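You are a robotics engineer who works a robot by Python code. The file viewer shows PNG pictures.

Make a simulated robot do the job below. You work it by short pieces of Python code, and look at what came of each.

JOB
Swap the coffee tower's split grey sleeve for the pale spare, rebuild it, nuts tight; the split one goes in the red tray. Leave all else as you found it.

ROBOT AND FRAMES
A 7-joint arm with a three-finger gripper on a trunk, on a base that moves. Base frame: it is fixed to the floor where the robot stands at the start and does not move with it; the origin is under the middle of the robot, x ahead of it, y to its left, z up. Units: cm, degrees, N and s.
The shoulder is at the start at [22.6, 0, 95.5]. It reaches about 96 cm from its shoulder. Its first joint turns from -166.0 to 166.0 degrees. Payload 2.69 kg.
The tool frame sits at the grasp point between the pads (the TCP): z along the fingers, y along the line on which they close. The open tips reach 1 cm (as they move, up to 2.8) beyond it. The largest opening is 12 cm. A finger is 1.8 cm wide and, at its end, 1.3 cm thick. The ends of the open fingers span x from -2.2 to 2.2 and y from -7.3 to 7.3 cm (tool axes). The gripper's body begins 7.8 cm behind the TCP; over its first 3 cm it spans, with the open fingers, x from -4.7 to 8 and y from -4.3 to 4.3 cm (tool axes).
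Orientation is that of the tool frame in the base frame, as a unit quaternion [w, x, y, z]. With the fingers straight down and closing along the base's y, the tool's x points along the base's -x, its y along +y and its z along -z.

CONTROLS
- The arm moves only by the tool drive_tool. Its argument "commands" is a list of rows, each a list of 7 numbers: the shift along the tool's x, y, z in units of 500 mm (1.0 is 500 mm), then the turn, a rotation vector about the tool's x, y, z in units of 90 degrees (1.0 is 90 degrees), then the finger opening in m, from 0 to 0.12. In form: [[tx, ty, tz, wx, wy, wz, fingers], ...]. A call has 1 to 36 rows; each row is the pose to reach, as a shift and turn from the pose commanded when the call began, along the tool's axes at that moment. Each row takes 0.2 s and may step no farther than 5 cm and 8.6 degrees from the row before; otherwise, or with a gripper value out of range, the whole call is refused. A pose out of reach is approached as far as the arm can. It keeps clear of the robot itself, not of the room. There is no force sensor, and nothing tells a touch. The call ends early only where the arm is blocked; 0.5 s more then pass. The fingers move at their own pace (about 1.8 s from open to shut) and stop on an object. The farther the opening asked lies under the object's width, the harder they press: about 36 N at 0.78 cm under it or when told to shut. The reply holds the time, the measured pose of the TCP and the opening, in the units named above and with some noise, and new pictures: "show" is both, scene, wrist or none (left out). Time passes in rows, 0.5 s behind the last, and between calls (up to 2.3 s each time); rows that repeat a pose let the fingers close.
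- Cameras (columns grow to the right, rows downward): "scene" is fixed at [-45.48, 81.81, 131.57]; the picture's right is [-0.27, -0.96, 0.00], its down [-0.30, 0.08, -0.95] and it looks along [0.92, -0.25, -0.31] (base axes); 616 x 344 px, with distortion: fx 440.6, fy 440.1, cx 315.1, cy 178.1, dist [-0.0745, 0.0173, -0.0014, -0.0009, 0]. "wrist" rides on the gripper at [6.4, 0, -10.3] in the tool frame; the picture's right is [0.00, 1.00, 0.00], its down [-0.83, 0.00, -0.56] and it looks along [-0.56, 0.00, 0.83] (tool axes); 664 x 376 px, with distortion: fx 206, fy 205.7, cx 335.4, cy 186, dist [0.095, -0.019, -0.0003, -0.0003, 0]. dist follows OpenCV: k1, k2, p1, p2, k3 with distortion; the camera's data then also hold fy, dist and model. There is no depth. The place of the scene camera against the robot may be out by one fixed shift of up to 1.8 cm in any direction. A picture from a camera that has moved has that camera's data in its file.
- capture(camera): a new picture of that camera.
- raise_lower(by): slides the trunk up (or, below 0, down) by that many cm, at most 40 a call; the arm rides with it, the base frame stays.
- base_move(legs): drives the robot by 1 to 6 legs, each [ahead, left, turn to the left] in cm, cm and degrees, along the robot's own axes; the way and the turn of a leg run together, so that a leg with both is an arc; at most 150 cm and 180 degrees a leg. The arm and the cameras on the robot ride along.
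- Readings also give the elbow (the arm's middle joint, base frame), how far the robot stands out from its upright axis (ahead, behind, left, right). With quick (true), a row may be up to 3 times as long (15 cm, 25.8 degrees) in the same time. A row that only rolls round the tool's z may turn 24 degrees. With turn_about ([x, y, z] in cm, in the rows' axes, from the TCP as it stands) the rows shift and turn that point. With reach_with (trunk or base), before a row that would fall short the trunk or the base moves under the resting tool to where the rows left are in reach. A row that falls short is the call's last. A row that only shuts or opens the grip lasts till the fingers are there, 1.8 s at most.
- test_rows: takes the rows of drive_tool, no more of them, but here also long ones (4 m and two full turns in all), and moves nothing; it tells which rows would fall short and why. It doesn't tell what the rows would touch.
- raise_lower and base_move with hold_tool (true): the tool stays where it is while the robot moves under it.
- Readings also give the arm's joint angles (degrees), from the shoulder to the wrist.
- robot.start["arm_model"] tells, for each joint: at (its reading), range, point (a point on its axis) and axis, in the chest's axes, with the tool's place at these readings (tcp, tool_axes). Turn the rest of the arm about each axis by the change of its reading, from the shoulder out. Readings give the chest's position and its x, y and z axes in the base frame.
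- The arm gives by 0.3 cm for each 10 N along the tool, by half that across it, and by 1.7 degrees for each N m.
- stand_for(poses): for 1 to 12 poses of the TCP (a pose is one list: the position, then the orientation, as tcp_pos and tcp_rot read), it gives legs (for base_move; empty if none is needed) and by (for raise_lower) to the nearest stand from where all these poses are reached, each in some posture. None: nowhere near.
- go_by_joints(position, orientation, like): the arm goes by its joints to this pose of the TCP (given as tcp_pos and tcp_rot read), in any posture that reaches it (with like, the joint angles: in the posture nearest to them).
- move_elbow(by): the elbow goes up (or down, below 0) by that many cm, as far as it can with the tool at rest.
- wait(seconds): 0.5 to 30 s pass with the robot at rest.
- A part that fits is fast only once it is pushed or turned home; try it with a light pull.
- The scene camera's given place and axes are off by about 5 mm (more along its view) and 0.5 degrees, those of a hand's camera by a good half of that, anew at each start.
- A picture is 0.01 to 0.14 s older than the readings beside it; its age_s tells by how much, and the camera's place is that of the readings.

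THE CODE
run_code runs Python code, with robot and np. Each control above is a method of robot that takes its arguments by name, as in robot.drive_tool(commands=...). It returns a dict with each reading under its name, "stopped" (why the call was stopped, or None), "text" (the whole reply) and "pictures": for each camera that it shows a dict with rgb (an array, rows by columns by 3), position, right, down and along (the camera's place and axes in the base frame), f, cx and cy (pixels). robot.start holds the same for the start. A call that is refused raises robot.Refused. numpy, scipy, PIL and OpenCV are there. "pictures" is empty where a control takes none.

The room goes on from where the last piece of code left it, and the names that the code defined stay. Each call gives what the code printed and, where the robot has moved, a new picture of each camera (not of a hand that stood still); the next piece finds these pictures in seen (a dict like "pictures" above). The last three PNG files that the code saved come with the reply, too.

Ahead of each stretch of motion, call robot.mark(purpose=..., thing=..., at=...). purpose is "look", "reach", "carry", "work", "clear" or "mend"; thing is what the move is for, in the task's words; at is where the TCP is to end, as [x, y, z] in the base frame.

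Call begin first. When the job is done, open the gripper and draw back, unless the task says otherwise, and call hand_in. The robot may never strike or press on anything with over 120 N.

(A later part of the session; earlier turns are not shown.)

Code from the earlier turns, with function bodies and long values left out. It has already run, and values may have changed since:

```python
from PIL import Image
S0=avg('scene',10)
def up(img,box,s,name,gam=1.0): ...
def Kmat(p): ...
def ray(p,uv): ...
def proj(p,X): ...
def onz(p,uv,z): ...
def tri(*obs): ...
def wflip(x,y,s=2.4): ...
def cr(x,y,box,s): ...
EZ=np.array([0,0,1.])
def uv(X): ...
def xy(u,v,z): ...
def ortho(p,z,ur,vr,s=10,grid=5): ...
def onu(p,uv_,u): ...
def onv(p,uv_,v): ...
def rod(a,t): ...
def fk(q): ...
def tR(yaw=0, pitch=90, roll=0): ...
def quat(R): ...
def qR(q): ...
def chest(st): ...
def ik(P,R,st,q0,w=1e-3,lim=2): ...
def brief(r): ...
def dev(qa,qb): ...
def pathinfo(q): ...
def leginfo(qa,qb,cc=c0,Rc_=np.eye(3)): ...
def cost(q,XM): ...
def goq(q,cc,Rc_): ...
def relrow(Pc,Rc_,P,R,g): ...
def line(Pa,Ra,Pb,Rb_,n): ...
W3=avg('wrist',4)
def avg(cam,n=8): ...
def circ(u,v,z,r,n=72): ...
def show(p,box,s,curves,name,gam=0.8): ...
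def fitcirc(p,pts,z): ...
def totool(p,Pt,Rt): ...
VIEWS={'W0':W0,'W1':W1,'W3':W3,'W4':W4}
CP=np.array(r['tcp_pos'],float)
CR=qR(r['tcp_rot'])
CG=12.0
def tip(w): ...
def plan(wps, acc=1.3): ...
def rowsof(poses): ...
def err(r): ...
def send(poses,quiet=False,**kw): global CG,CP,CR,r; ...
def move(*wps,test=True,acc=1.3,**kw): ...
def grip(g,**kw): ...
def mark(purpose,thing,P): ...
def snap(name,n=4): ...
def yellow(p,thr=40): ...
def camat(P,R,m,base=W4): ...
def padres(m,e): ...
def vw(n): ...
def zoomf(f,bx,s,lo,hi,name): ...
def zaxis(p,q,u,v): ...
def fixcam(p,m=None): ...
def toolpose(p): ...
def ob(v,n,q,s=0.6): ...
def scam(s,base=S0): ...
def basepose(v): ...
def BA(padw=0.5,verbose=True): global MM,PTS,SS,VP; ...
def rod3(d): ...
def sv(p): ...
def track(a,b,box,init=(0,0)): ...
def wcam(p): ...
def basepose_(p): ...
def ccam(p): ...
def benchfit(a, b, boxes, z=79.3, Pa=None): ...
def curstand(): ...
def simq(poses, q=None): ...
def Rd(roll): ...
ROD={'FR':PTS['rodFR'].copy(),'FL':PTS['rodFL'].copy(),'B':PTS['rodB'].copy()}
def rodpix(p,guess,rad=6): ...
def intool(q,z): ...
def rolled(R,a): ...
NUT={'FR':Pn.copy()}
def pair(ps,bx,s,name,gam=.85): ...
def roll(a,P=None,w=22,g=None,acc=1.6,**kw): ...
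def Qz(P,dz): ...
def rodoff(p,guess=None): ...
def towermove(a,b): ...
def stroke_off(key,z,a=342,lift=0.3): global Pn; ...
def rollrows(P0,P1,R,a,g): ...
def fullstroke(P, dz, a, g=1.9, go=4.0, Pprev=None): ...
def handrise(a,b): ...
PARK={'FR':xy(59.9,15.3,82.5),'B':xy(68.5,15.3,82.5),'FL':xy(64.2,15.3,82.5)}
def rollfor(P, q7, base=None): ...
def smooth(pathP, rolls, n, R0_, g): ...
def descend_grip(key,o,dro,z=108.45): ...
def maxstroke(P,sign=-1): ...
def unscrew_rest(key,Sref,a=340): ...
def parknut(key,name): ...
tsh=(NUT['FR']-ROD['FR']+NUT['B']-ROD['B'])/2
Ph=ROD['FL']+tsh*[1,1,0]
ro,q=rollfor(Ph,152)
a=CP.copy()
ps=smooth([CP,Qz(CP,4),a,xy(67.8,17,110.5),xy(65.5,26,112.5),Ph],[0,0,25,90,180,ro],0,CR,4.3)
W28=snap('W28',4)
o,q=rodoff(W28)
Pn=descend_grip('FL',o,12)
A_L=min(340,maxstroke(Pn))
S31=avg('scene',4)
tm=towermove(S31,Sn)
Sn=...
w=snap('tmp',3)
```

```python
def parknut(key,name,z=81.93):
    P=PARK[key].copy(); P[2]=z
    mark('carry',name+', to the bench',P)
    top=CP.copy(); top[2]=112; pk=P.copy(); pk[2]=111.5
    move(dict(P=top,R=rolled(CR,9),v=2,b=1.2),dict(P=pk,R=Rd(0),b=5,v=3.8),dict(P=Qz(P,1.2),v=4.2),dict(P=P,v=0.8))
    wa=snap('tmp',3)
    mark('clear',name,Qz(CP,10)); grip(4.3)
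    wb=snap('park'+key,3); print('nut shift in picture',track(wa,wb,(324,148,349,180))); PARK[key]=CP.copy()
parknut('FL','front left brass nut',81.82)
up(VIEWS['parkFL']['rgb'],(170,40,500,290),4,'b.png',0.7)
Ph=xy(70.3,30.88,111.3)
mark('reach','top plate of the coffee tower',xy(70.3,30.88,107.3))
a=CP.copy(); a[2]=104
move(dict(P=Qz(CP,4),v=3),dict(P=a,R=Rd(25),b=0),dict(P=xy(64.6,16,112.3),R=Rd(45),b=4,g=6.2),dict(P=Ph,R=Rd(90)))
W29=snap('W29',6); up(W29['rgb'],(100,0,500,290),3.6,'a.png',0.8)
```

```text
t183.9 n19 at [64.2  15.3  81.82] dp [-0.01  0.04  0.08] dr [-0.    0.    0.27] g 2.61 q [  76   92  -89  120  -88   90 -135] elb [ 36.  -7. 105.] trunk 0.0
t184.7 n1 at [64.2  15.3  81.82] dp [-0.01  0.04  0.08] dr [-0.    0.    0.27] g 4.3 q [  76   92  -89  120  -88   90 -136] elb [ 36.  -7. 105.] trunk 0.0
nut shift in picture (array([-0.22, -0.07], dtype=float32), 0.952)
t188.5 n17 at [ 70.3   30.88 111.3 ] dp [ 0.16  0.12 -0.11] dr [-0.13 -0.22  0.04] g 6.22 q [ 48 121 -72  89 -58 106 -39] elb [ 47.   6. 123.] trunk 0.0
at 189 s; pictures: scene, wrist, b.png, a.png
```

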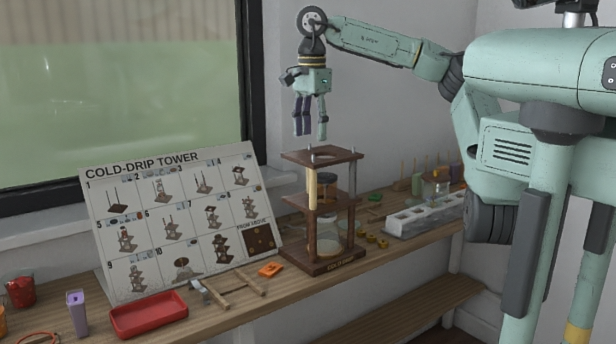

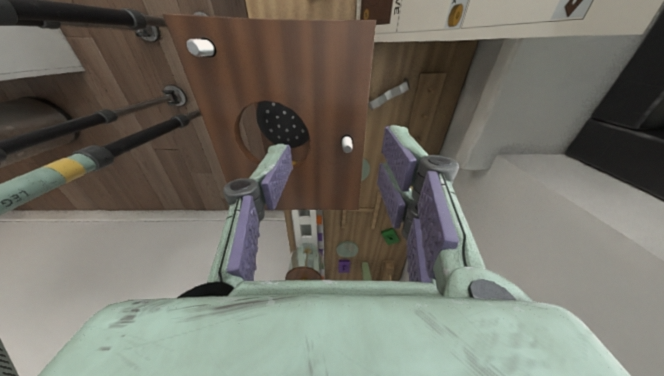

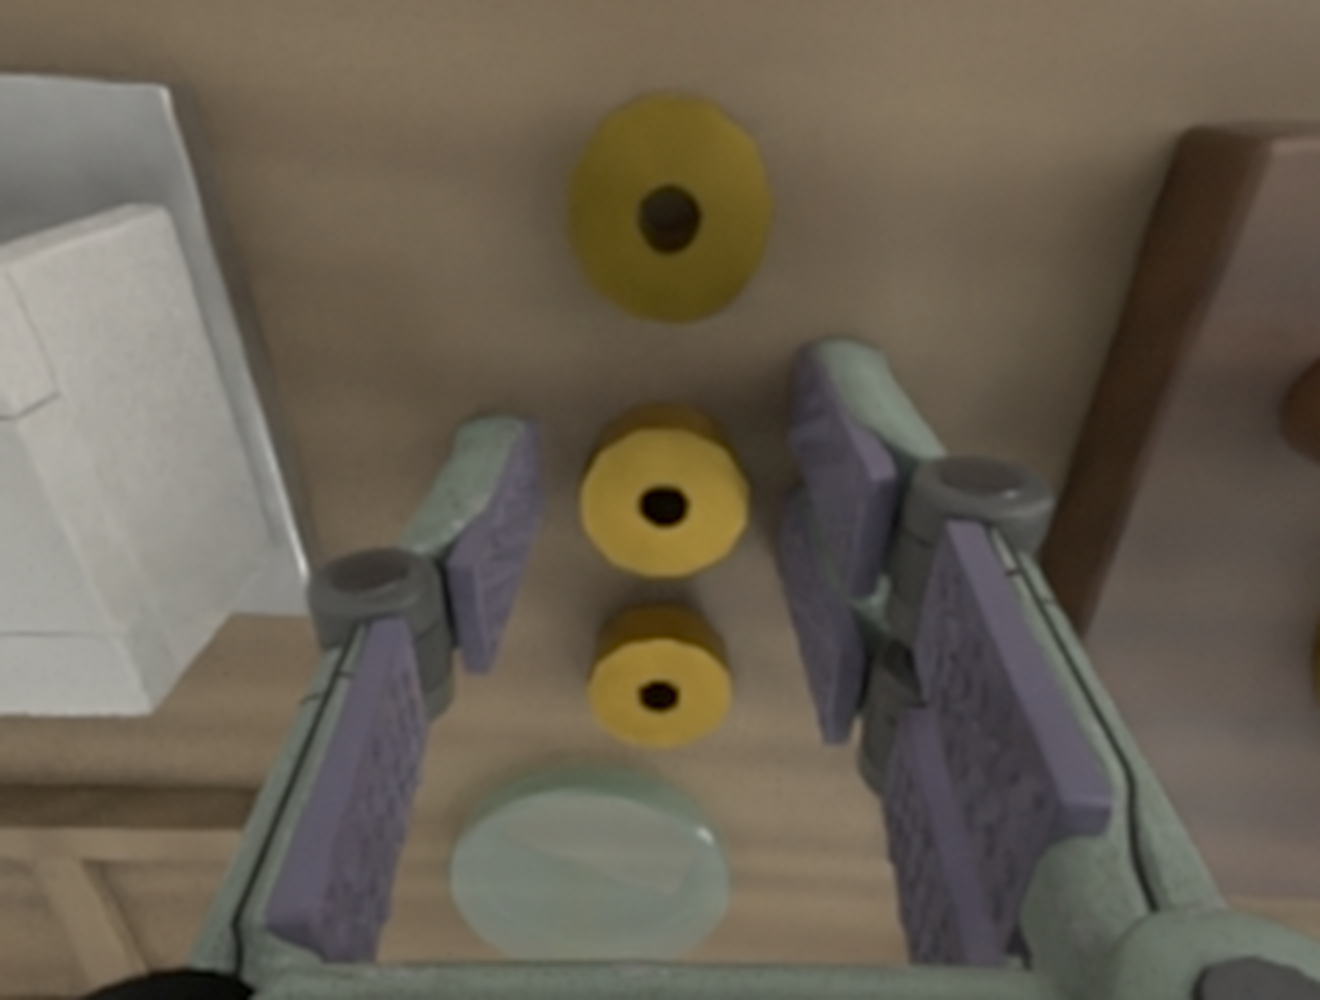

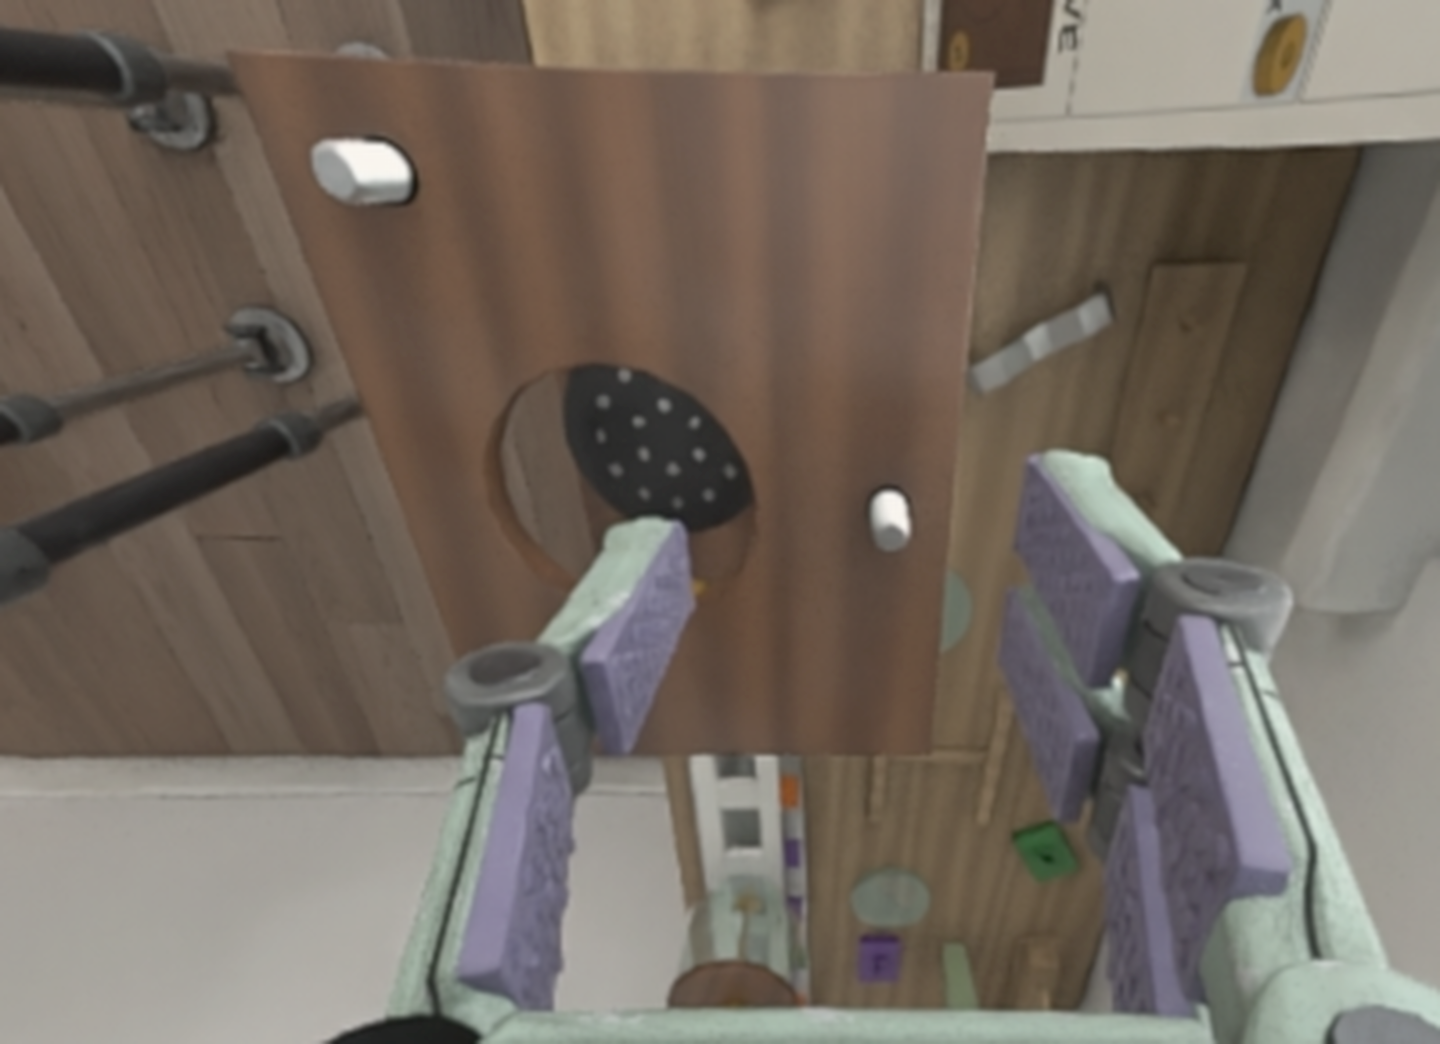

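```python
G29=(100,0); c29=ccam(W29)
def P29(x,y): return cr(x,y,G29,3.6)
print({k:uv(v) for k,v in NUT.items()})
for z in (106.9,107.2,107.5):
    a,b=uv(onz(c29,P29(336,173),z)),uv(onz(c29,P29(891,535),z)); print('rods',z,a,b,np.linalg.norm(a-b))
for z in (105.3,105.6):
    print(z,'corners',[uv(onz(c29,P29(*q),z))[:2] for q in [(228,52),(995,72),(932,753)]],'back edge',[uv(onz(c29,P29(*q),z))[:2] for q in [(975,280),(953,490)]])
    print('  hole',fitcirc(c29,[P29(*q) for q in [(485,460),(505,395),(545,371),(600,363),(660,378),(720,425),(750,475),(755,530),(735,572),(545,578),(505,530)]],z),'rod holes',[uv(onz(c29,P29(*q),z))[:2] for q in [(386,170),(888,503)]])
print('TCP dp from readings',uv((toolpose(W29)[0]+W29['tcp'])/2-CP))
up(W29['rgb'],(175,25,235,70),14,'a.png',0.8)
Image.fromarray(ortho(fixcam(W3),80.0,(66,94),(-14,18),36,2)).save('b.png')
Image.fromarray(ortho(ccam(VIEWS['W9']),80.0,(66,94),(-14,18),36,2)).save('c.png')
```

```text
{'FR': array([ 62.22,  24.9 , 108.72]), 'B': array([ 71.13,  30.85, 108.45]), 'FL': array([ 62.19,  36.84, 108.45])}
rods 106.9 [ 62.14  36.7  106.9 ] [ 71.19  30.71 106.9 ] 10.852845672363395
rods 107.2 [ 62.3   36.71 107.2 ] [ 71.17  30.84 107.2 ] 10.632984833909884
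rods 107.5 [ 62.47  36.72 107.5 ] [ 71.15  30.97 107.5 ] 10.413123995456354
105.3 corners [array([60.22, 38.18]), array([72.71, 38.21]), array([72.69, 23.32])] back edge [array([72.71, 35.24]), array([72.65, 31.11])]
  hole [65.15 30.78  2.96  0.03] rod holes [array([62.13, 36.74]), array([71.19, 30.81])]
105.6 corners [array([60.4 , 38.16]), array([72.67, 38.19]), array([72.65, 23.57])] back edge [array([72.66, 35.28]), array([72.61, 31.22])]
  hole [65.24 30.9   2.9   0.03] rod holes [array([62.28, 36.74]), array([71.17, 30.92])]
TCP dp from readings [ 0.15  0.14 -0.02]
at 189 s; pictures: a.png, b.png, c.png
```

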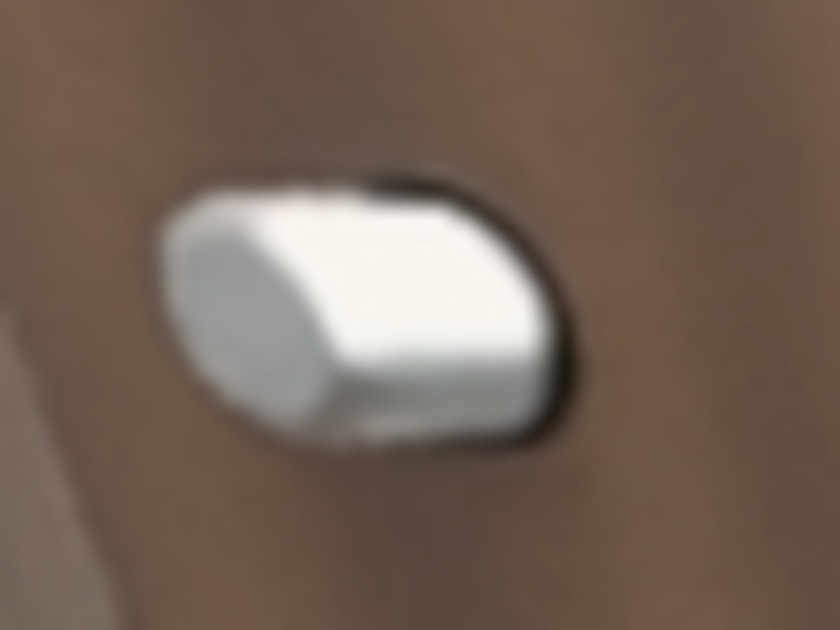

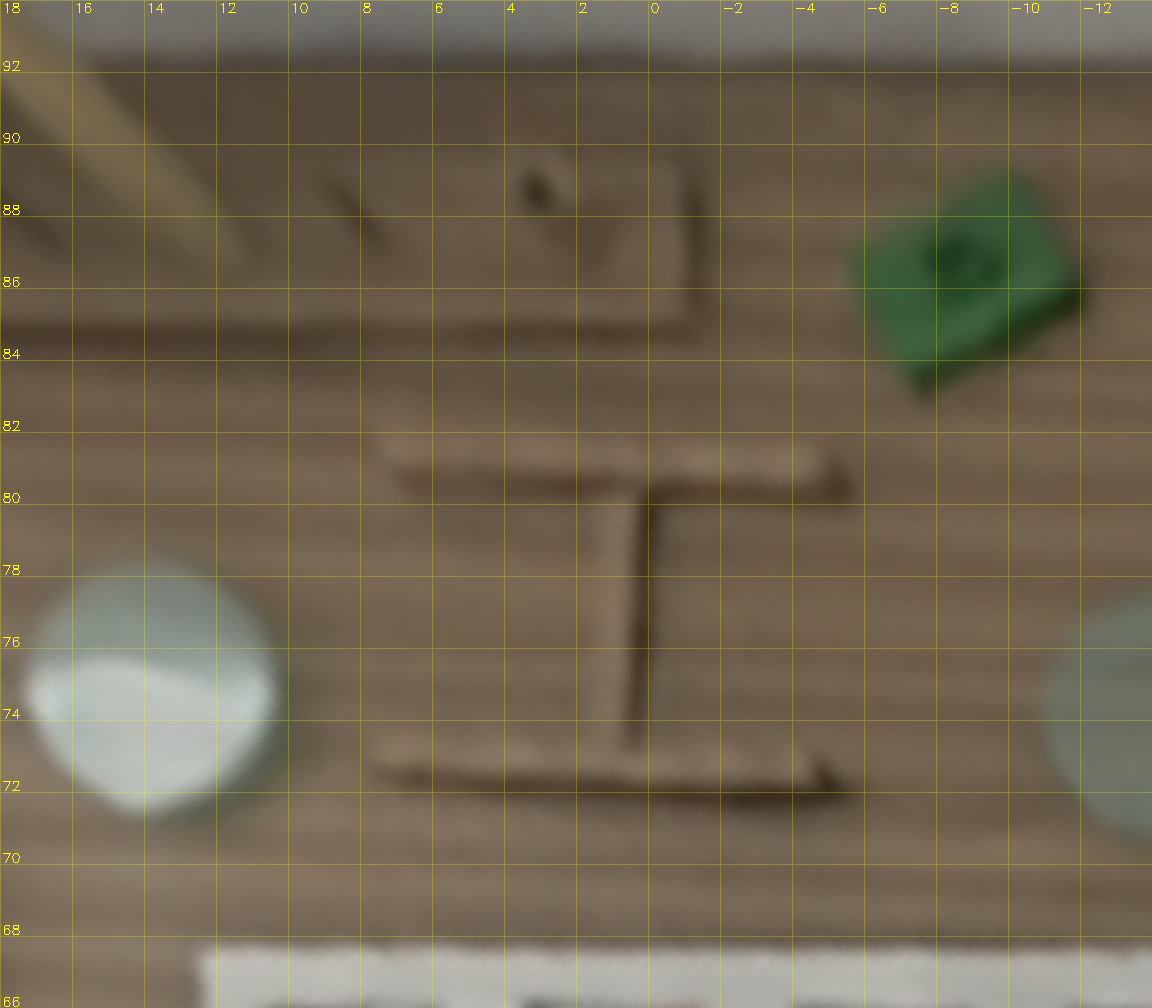

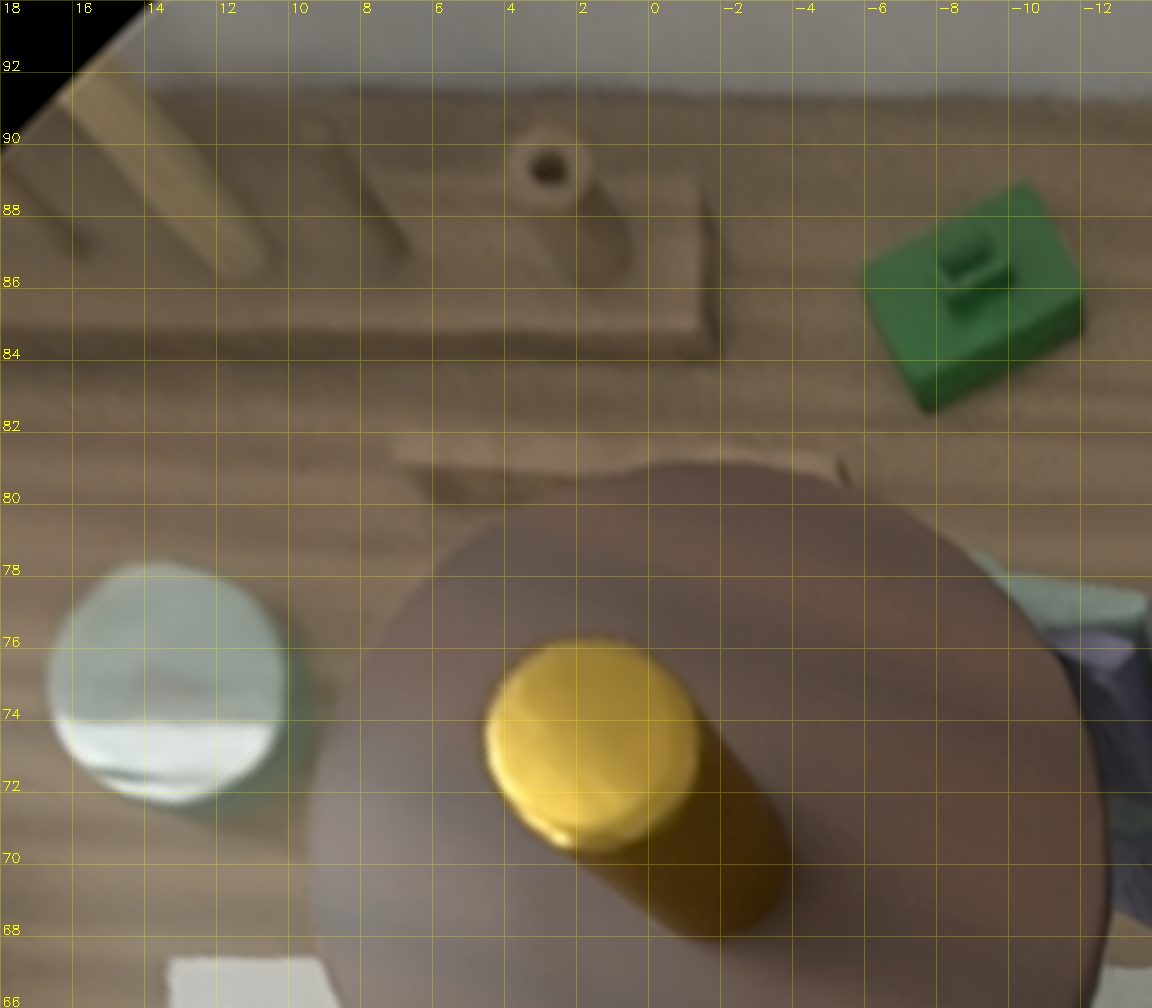

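```python
Pp=xy(70.41,30.9,107.15)
move(dict(P=Pp,v=1.6,g=5.8),test=False)
W30=snap('W30',6); S32=avg('scene',6); c30=ccam(W30)
up(W30['rgb'],(100,0,460,250),4,'a.png',0.8); pair([S32],(270,115,375,180),12,'b.png')
```

```text
t189.8 n4 at [ 70.41  30.9  107.15] dp [ 0.07  0.05 -0.07] dr [-0.13 -0.22  0.04] g 5.8 q [ 49 118 -74  94 -61 102 -37] elb [ 47.   5. 121.] trunk 0.0
at 190 s; pictures: scene, wrist, a.png, b.png
```

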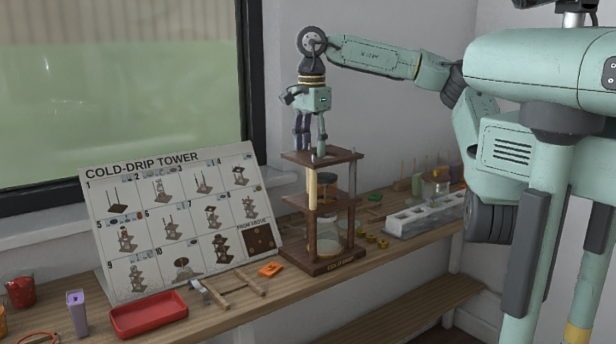

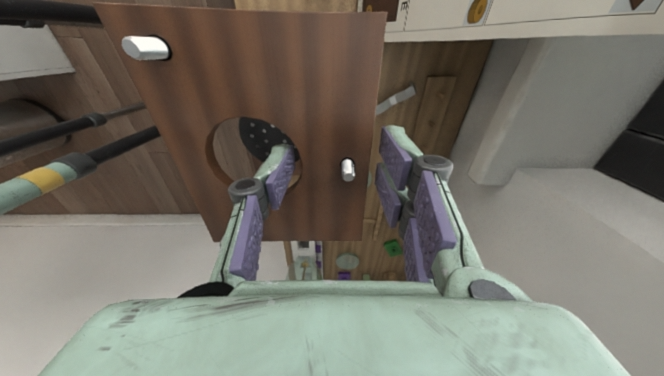

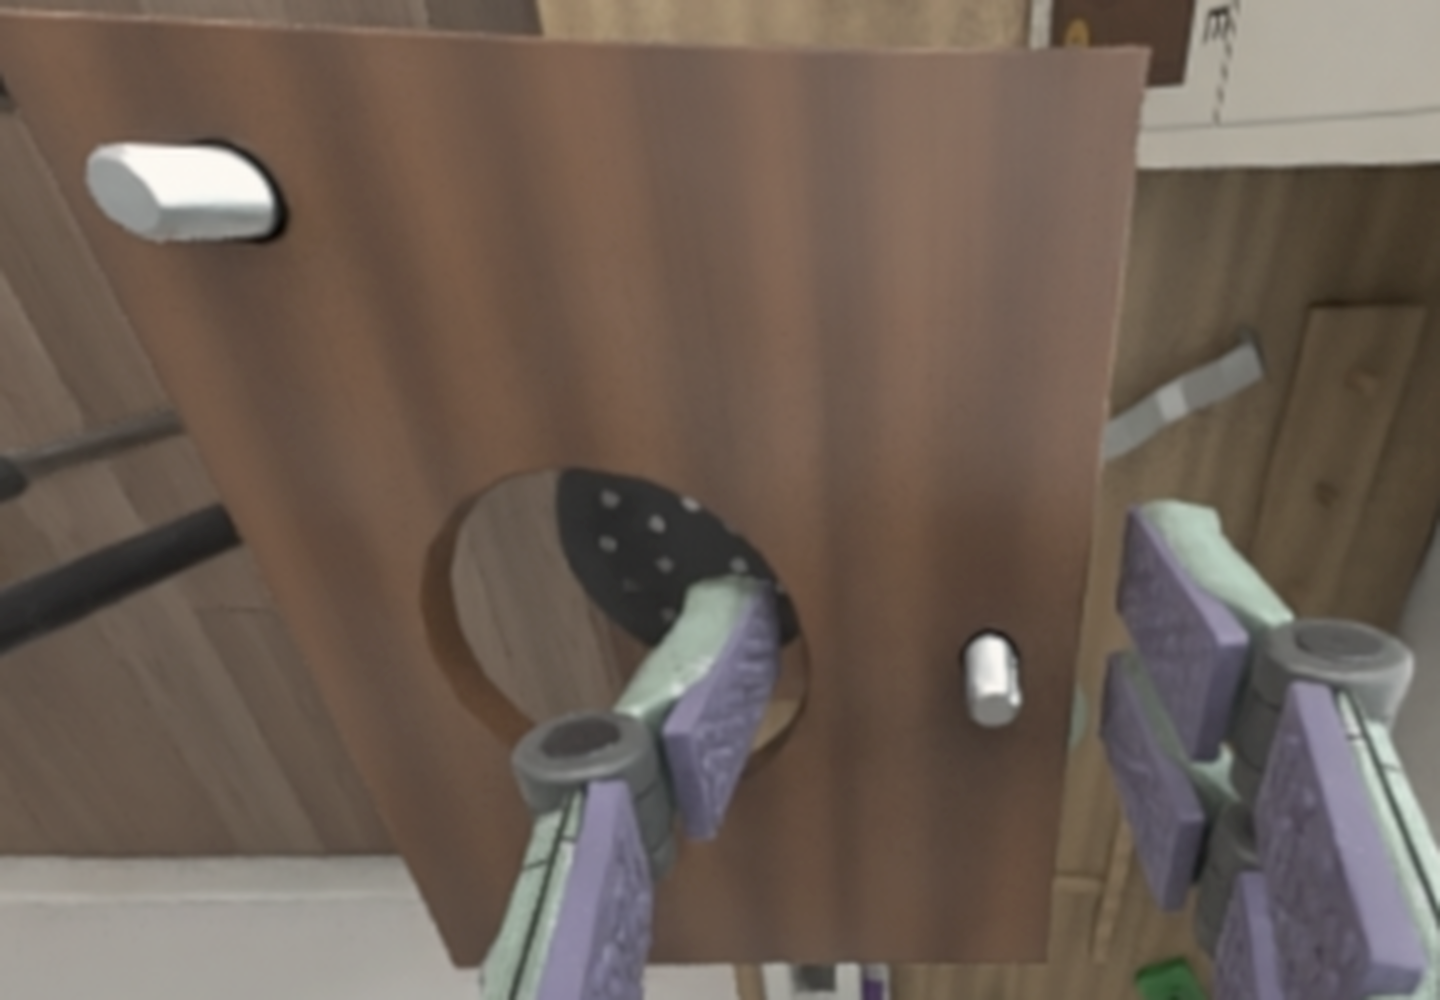

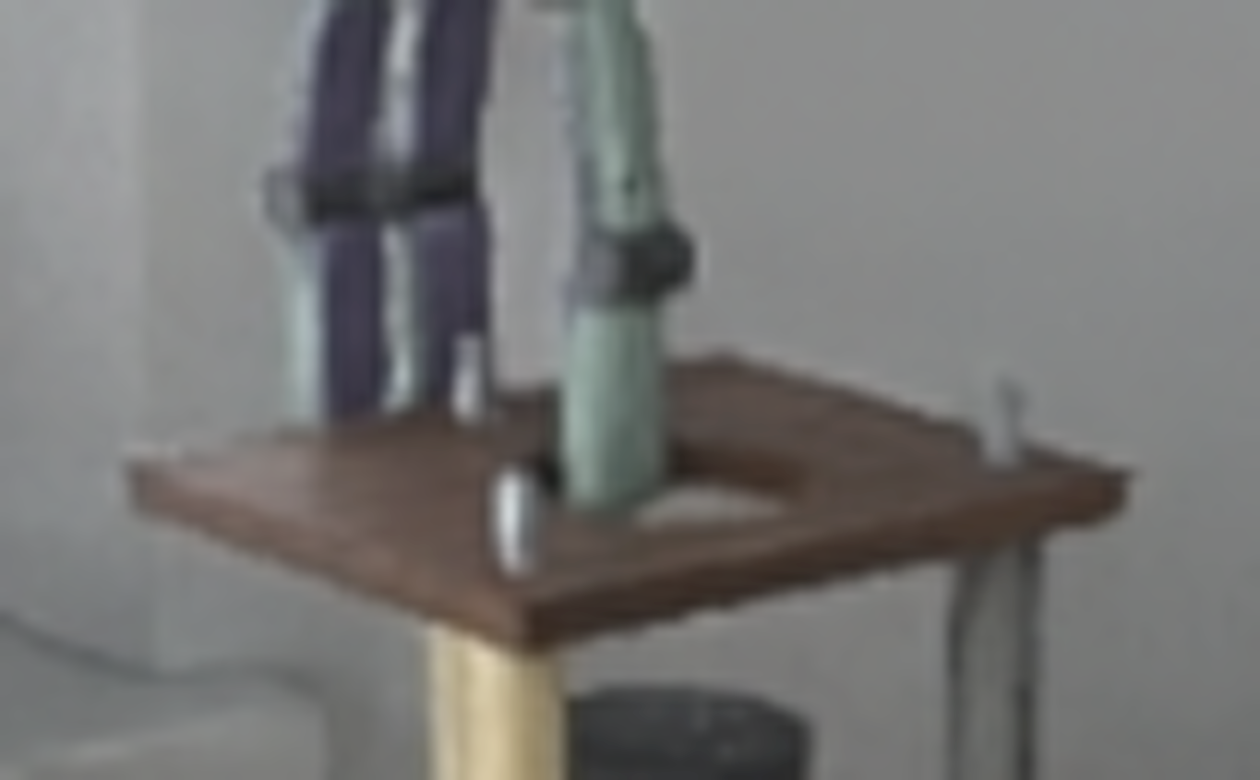

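```python
grip(3.6)
W31=snap('W31',6); S33=avg('scene',4)
print('plate shift in picture',track(W30,W31,(150,70,230,200)),track(W30,W31,(355,5,400,40)),'rodB',track(W30,W31,(338,152,360,186)),'rodFL',track(W30,W31,(118,32,150,62)),'tower',towermove(S32,S33))
mark('carry','top plate, off the rods to the wooden rest',xy(80.6,-0.5,82.5))
move(dict(P=Qz(Pp,3.2),v=0.8),test=False)
W32=snap('W32',6); S34=avg('scene',6)
print('plate in hand',track(W31,W32,(345,5,380,110)),'tower',towermove(S32,S34))
up(W32['rgb'],(100,0,460,250),4,'a.png',0.8); pair([S34],(270,115,375,180),12,'b.png')
```

```text
t190.7 n1 at [ 70.41  30.9  107.15] dp [ 0.07  0.03 -0.08] dr [-0.13 -0.22  0.04] g 4.5 q [ 49 118 -74  94 -61 102 -37] elb [ 47.   5. 121.] trunk 0.0
plate shift in picture (array([-0.31,  0.08], dtype=float32), 0.99) (array([ 0.05, -0.25], dtype=float32), 0.999) rodB (array([-0.12,  0.19], dtype=float32), 0.993) rodFL (array([-0.72, -0.09], dtype=float32), 0.999) tower [ 0.   -0.01]
t192.1 n5 at [ 70.41  30.9  110.35] dp [-0.03  0.13  0.1 ] dr [-0.06 -0.32  0.04] g 4.5 q [ 48 120 -72  90 -59 105 -38] elb [ 47.   6. 122.] trunk 0.0
plate in hand (array([-2.22, -0.11], dtype=float32), 0.912) tower [ 0.01 -0.02]
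at 192 s; pictures: scene, wrist, a.png, b.png
```

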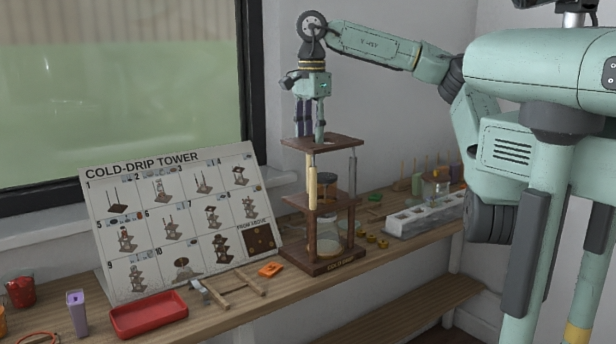

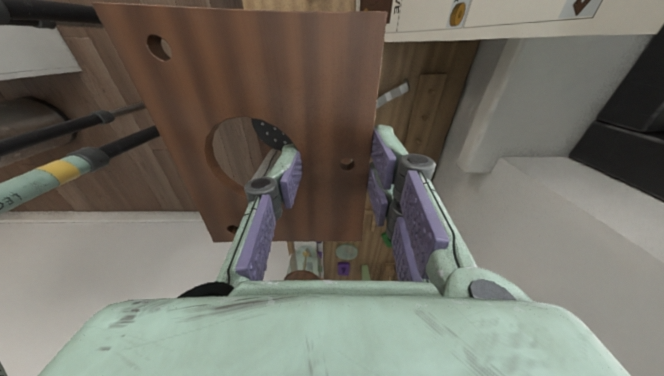

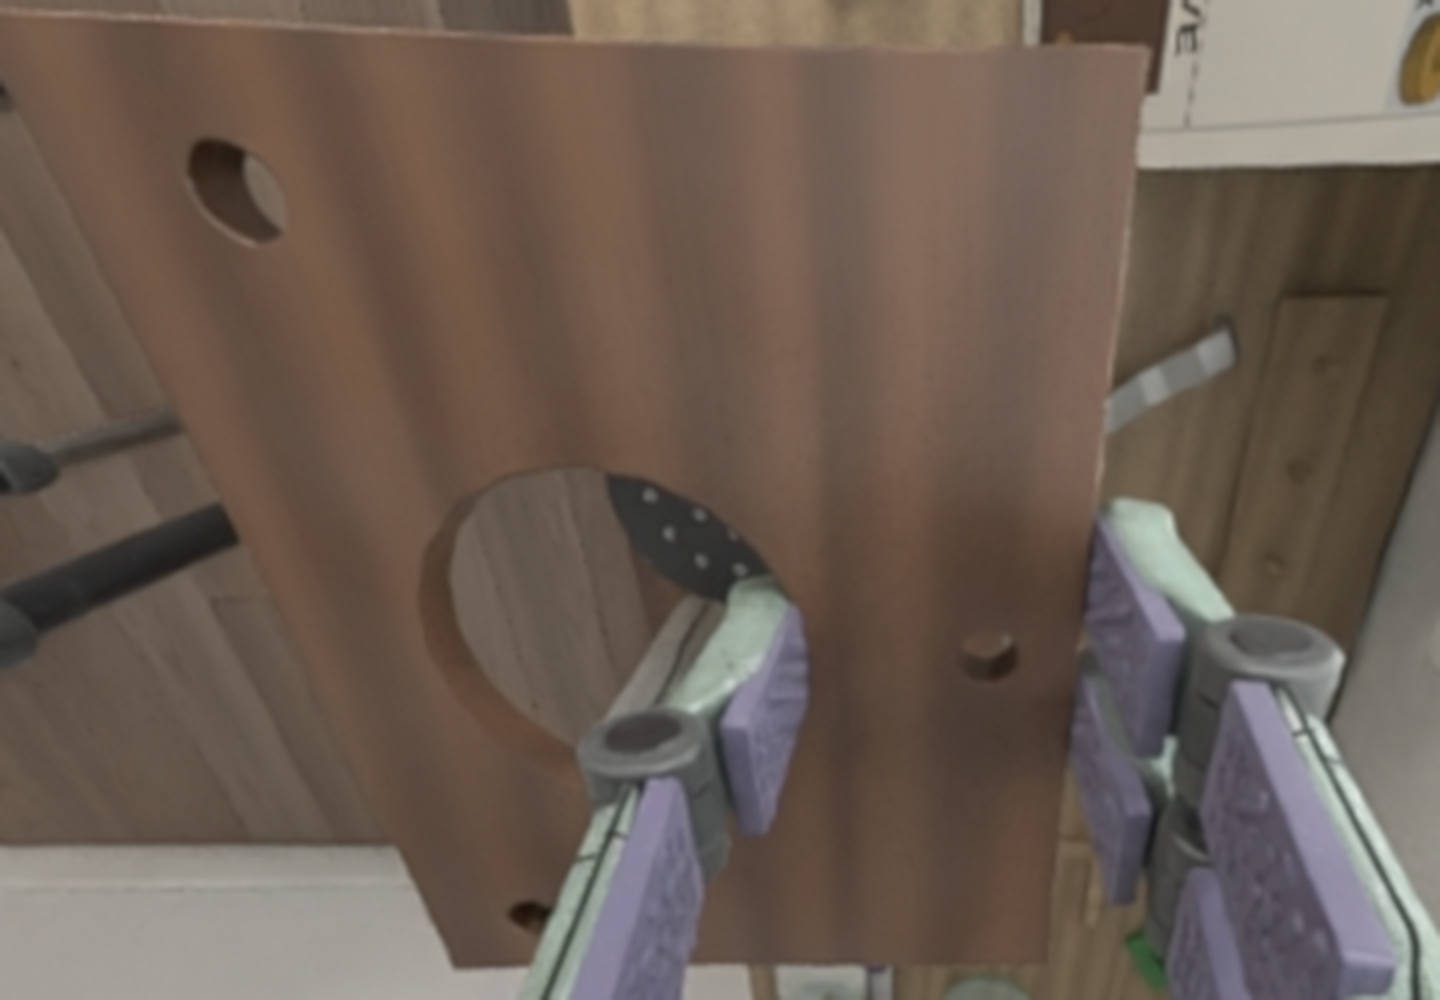

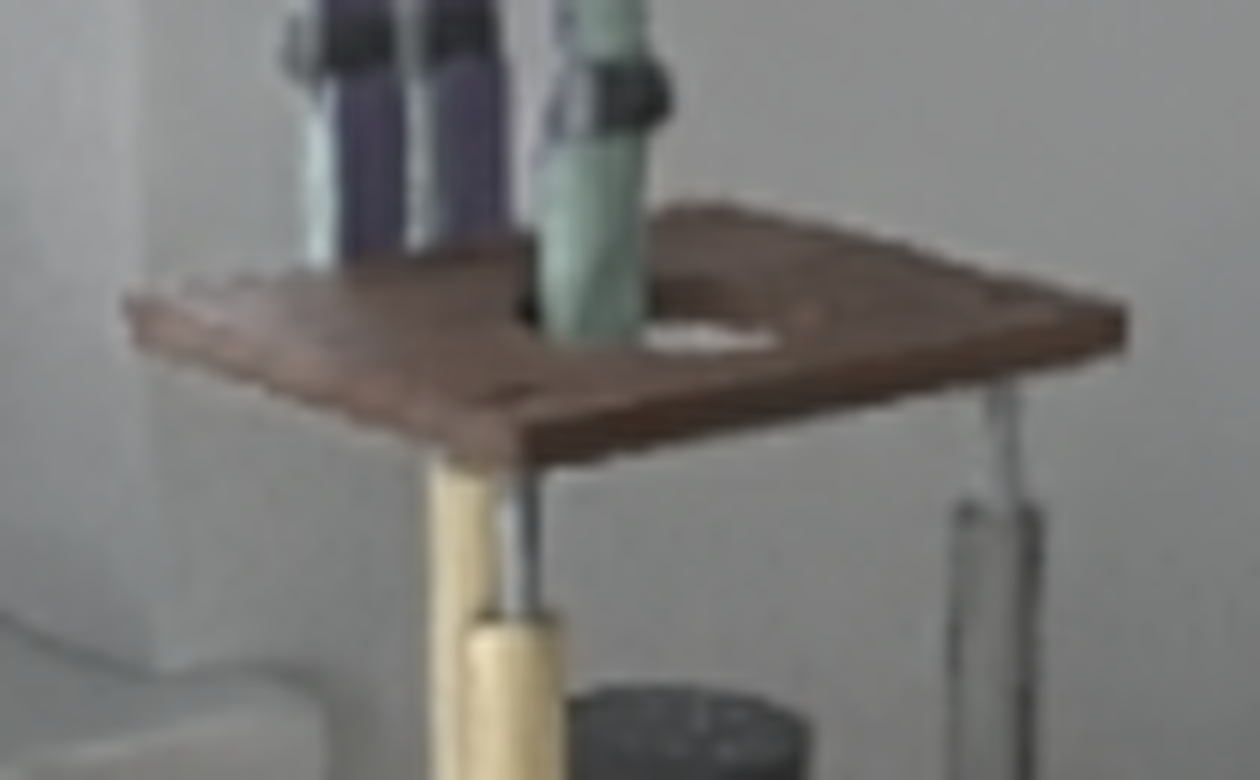

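```python
cp=ccam(VIEWS['parkFL']); Gp=(170,40)
a=uv(onz(cp,cr(120,790,Gp,4),79.1)); print('rail foot',a,'rail top',onu(cp,cr(120,828,Gp,4),a[0]))
Rp=CR.copy(); Pr=xy(79.9,-0.7,83.0)
mark('carry','top plate, to the wooden rest',Qz(Pr,-.6))
move(dict(P=xy(70.6,29,111.4),v=2.5,b=1),dict(P=xy(77,8,111),b=6),dict(P=Qz(Pr,14),b=6),dict(P=Qz(Pr,1.5)),dict(P=Pr,v=1))
W33=snap('W33',4); S35=avg('scene',6)
up(W33['rgb'],(80,0,580,290),3,'a.png',0.7); pair([S35],(335,160,425,235),12,'b.png',.7)
```

```text
rail foot [72.2   3.38 79.1 ] rail top [72.2   3.95 80.14]
t195.8 n17 at [79.9 -0.7 83. ] dp [-0.03 -0.06 -0.01] dr [-0.16  0.03  0.04] g 4.5 q [ 62  93 -90  72 -87  91 -80] elb [ 44.  -4. 106.] trunk 0.0
at 196 s; pictures: scene, wrist, a.png, b.png
```

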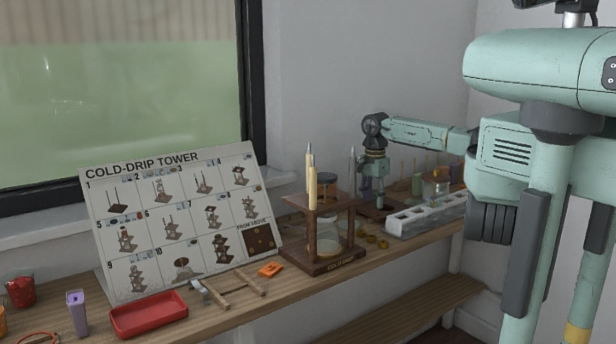

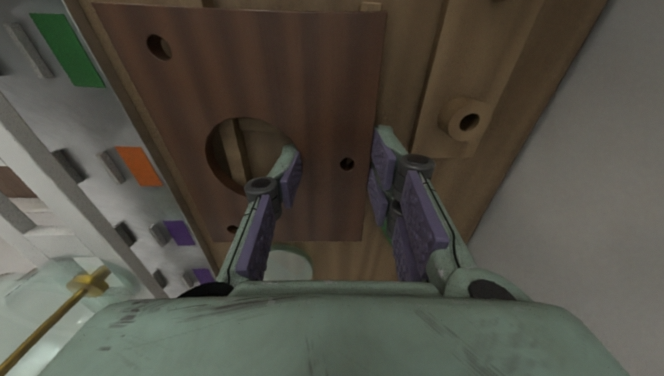

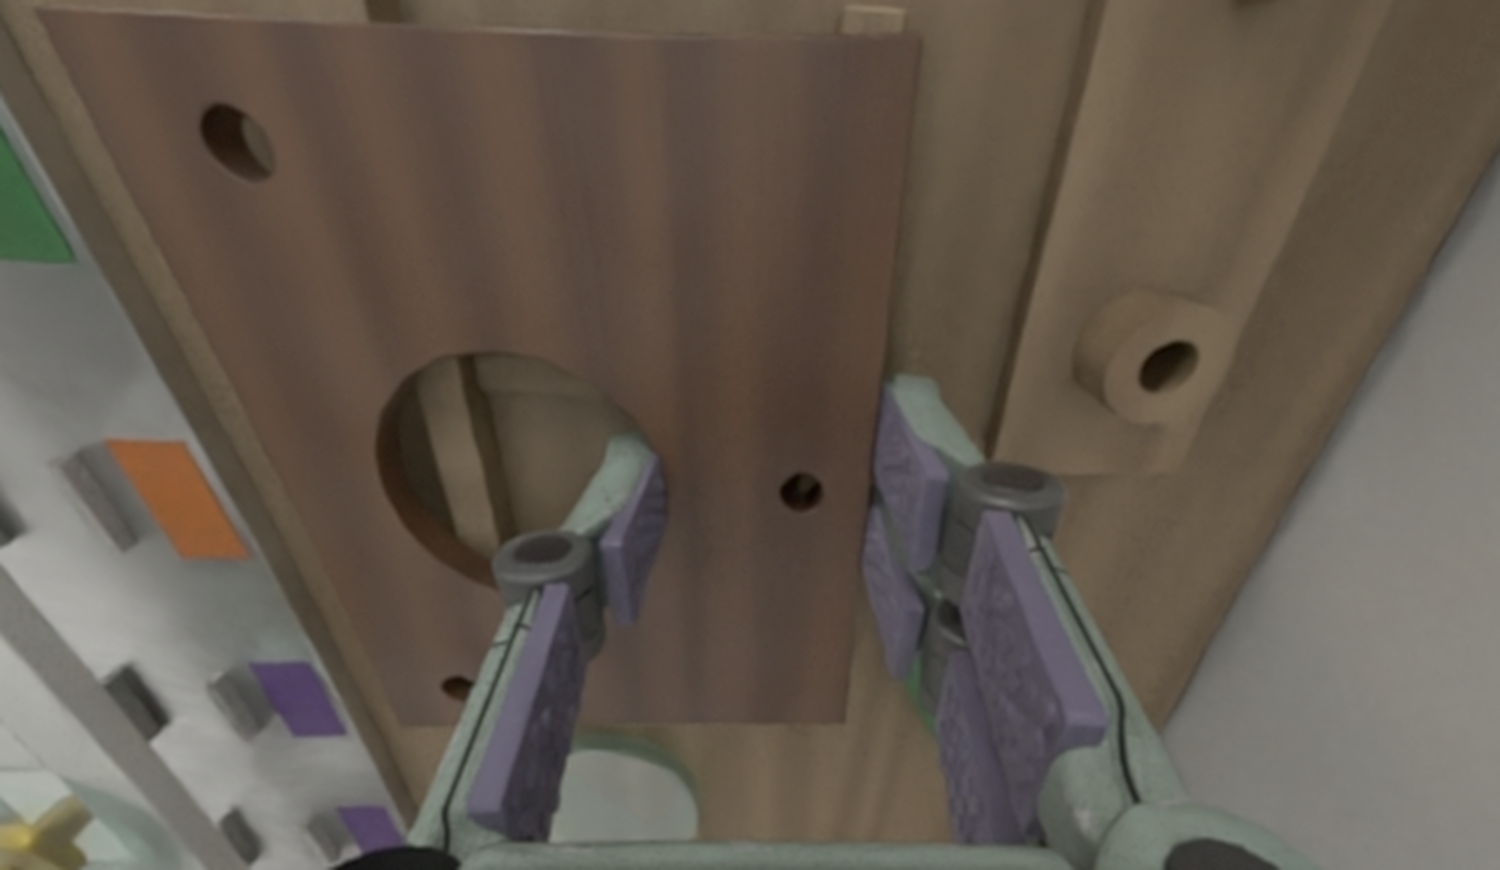

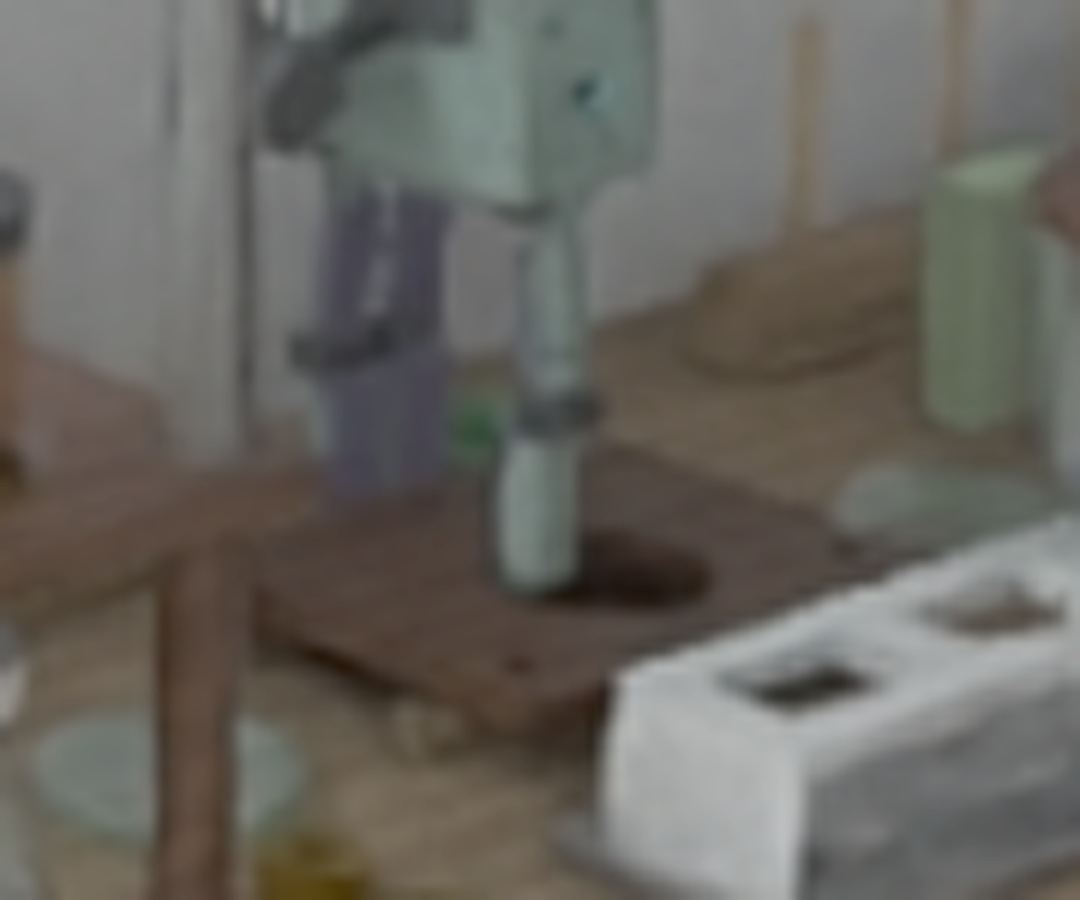

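```python
move(dict(P=Qz(Pr,-0.7),v=0.5),test=False)
W34=snap('W34',4); S36=avg('scene',6)
print('hand came down',handrise(S35,S36),benchfit(W33,W34,[(425,100,445,150),(440,10,480,90)],79.7),'plate in hand',track(W33,W34,(140,28,180,66)),track(W33,W34,(335,152,360,176)))
```

```text
t196.3 n2 at [79.9 -0.7 82.3] dp [ 0.05 -0.08  0.43] dr [-0.1  -0.06  0.04] g 4.5 q [ 62  93 -90  72 -87  91 -80] elb [ 44.  -4. 105.] trunk 0.0
hand came down -0.192 (array([ 0.17, -0.05,  0.02]), array([-0.02, -0.01, -0.47]), 1.35) plate in hand (array([0.01, 0.  ], dtype=float32), 0.997) (array([-0.07,  0.09], dtype=float32), 0.998)
at 196 s; pictures: scene, wrist
```

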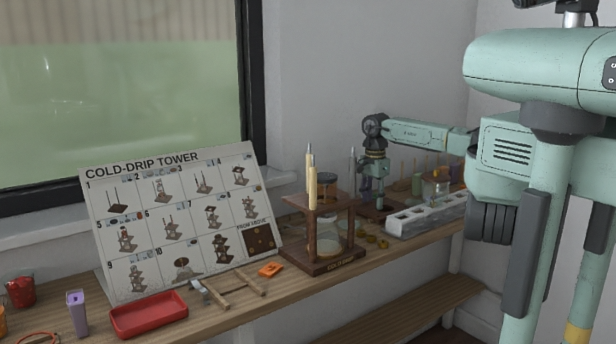

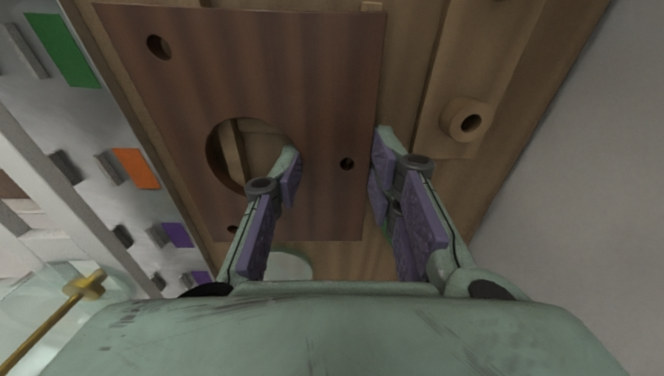

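```python
PLATEP=Qz(Pr,-0.25)
c28=ccam(W28); s_=sv(S0)
rim28=[cr(*q,(170,40),4) for q in [(503,686),(630,687),(617,838),(505,836)]]
rimS=[cr(*q,(0,240),5) for q in [(872,248),(942,345),(615,470),(547,358)]]
for a,b in zip(rim28,rimS): X,e=tri((c28,a),(s_,b)); print('rim',uv(X),e)
X,e=tri((c28,cr(505,942,(170,40),4)),(s_,cr(376,292,(0,240),5))); print('lolly top',uv(X),e)
TOW=np.array([[uv(NUT[k])[0],uv(NUT[k])[1],z] for k in NUT for z in np.arange(80,107.2,1.)]+[[u,v,94.5] for u in (60.3,66,72.7) for v in (23.5,31,38.3)])
SHEET=np.array([[74+14.4*s,v,79+26.5*s] for s in np.linspace(0,1,8) for v in np.linspace(37,79,10)])
JARPTS=np.array([[63+4.2*np.cos(a),-8.8+4.2*np.sin(a),93.2] for a in np.linspace(0,6.28,12)]+[[63,-8.8,95.2]])
def segd(X,a,b):
    t=np.clip((X-a)@(b-a)/((b-a)@(b-a)),0,1); return np.linalg.norm(X-a-t[:,None]*(b-a),axis=1).min()
def clear(sq,ps,X):
    out=[]
    for (q,pts,e),p in zip(sq,ps):
        P=uv(p[0]); z=uv(p[1][:,2]); out.append([segd(X,pts[1],pts[3])-7.5,segd(X,pts[3],pts[5])-6.5,segd(X,pts[5],P-11*z)-6.5])
    return np.round(np.min(out,0),1)
def trial(wps,q=None,start=None,every=3):
    global CP,CR
    sv_=(CP,CR)
    if start is not None: CP,CR=start
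    ps=plan(wps); CP,CR=sv_; sq=simq(ps,q)
    for i in list(range(0,len(ps)-1,every))+[len(ps)-1]: print('  ',np.round(uv(ps[i][0]),1),np.round(sq[i][0]).astype(int),'elb',np.round(sq[i][1][3]),round(sq[i][2],2))
    print('rows',len(ps),'clear tower',clear(sq,ps,TOW),'sheet',clear(sq,ps,SHEET),'jar',clear(sq,ps,JARPTS)); return ps,sq
Rs=tR(70,5,180); Sax=NUT['FR'].copy(); Sax[2]=100.2; Ps=Sax-1.95*Rs[:,2]
w1_=[dict(P=Qz(PLATEP,5),b=3),dict(P=xy(73,2,101),R=tR(80,70,180),b=6),dict(P=Ps-9*Rs[:,2]+2*EZ,R=tR(70,15,180),b=3),dict(P=Ps-4.5*Rs[:,2],R=Rs)]
ps1,sq1=trial(w1_)
ps2,sq2=trial([dict(P=Ps),dict(P=Qz(Ps,13.5))],sq1[-1][0],ps1[-1][:2])
Pt_=xy(67.3,73.8,83)
w3_=[dict(P=xy(57,38,117),R=tR(75,40,180),b=6),dict(P=xy(62,66,108),R=tR(88,85,180),b=6),dict(P=Qz(Pt_,12),R=tR(90,95,180),b=4),dict(P=Pt_)]
ps3,sq3=trial(w3_,sq2[-1][0],ps2[-1][:2],2)
```

```text
rim [70.69 67.22 80.6 ] [0.33, 0.33]
rim [62.55 67.34 80.17] [0.62, 0.62]
rim [62.25 80.62 80.93] [0.12, 0.12]
rim [70.5  80.78 81.13] [0.08, 0.08]
lolly top [69.89 86.06 86.29] [0.17, 0.17]
   [79.9 -0.7 83.2] [ 62  93 -90  71 -87  91 -80] elb [ 44.  -3. 106.] 0.0
   [77.5  0.2 92.4] [ 66  98 -82  73 -78  98 -77] elb [ 42.  -4. 109.] 0.0
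   [ 71.2   3.7 100.8] [ 77  96 -70  82 -61 100 -65] elb [ 35.  -7. 109.] 0.0
   [ 65.    8.9 102.2] [ 89  83 -63  99 -49  91 -56] elb [ 28.  -9. 101.] 0.0
   [ 59.3  14.5 102.8] [100  65 -63 116 -42  79 -50] elb [21. -7. 90.] 0.0
   [ 60.   18.9 100.8] [101  54 -68 122 -44  71 -51] elb [21. -4. 84.] 0.0
rows 16 clear tower [23.  20.3 10.6] sheet [46.5 32.1 31.3] jar [12.6  6.2  6.2]
   [ 60.3  19.6 100.7] [101  54 -69 122 -45  70 -51] elb [22. -3. 84.] 0.0
   [ 61.6  23.1 105.1] [ 95  59 -65 125 -44  63 -45] elb [24. -5. 87.] 0.0
   [ 61.6  23.1 113.2] [ 90  69 -56 122 -39  61 -38] elb [27. -8. 92.] 0.0
   [ 61.6  23.1 113.9] [ 89  69 -55 122 -38  61 -38] elb [27. -8. 93.] 0.0
rows 8 clear tower [29.3 18.6  6.4] sheet [49.4 40.1 28.6] jar [24.4  6.3  6.3]
   [ 61.3  23.8 114. ] [ 89  71 -55 122 -38  60 -37] elb [27. -8. 94.] 0.0
   [ 59.9  28.4 115. ] [ 87  82 -53 125 -39  60 -30] elb [ 28.  -9. 101.] 0.0
   [ 58.   35.2 116.2] [ 82  99 -50 124 -38  62 -21] elb [ 32.  -8. 112.] 0.0
   [ 57.9  43.  115.4] [ 71 116 -53 120 -38  63 -15] elb [ 37.  -2. 122.] 0.0
   [ 59.3  50.8 112.9] [ 49 123 -61 111 -47  71  -7] elb [ 45.   6. 125.] 0.0
   [ 60.7  58.6 110.4] [ 24 122 -71  97 -56  85  -2] elb [ 52.  18. 124.] 0.0
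   [ 62.4  65.8 106.8] [  2 122 -86  80 -58  93  -6] elb [ 54.  29. 123.] 0.0
   [ 65.   70.5 100.5] [-11 117 -96  67 -63  95 -11] elb [ 55.  36. 119.] 0.0
   [67.2 73.6 93.3] [ -20  109 -103   56  -68   95  -16] elb [ 54.  42. 115.] 0.0
   [67.3 73.8 85.8] [ -20  104 -106   59  -71   89  -14] elb [ 55.  42. 112.] 0.0
   [67.3 73.8 83. ] [ -19  102 -107   60  -72   87  -13] elb [ 56.  42. 110.] 0.0
rows 21 clear tower [1.3 2.3 7.7] sheet [23.5 12.6  6.6] jar [24.  15.8 19.2]
at 196 s; pictures: none, as the robot has not moved
```

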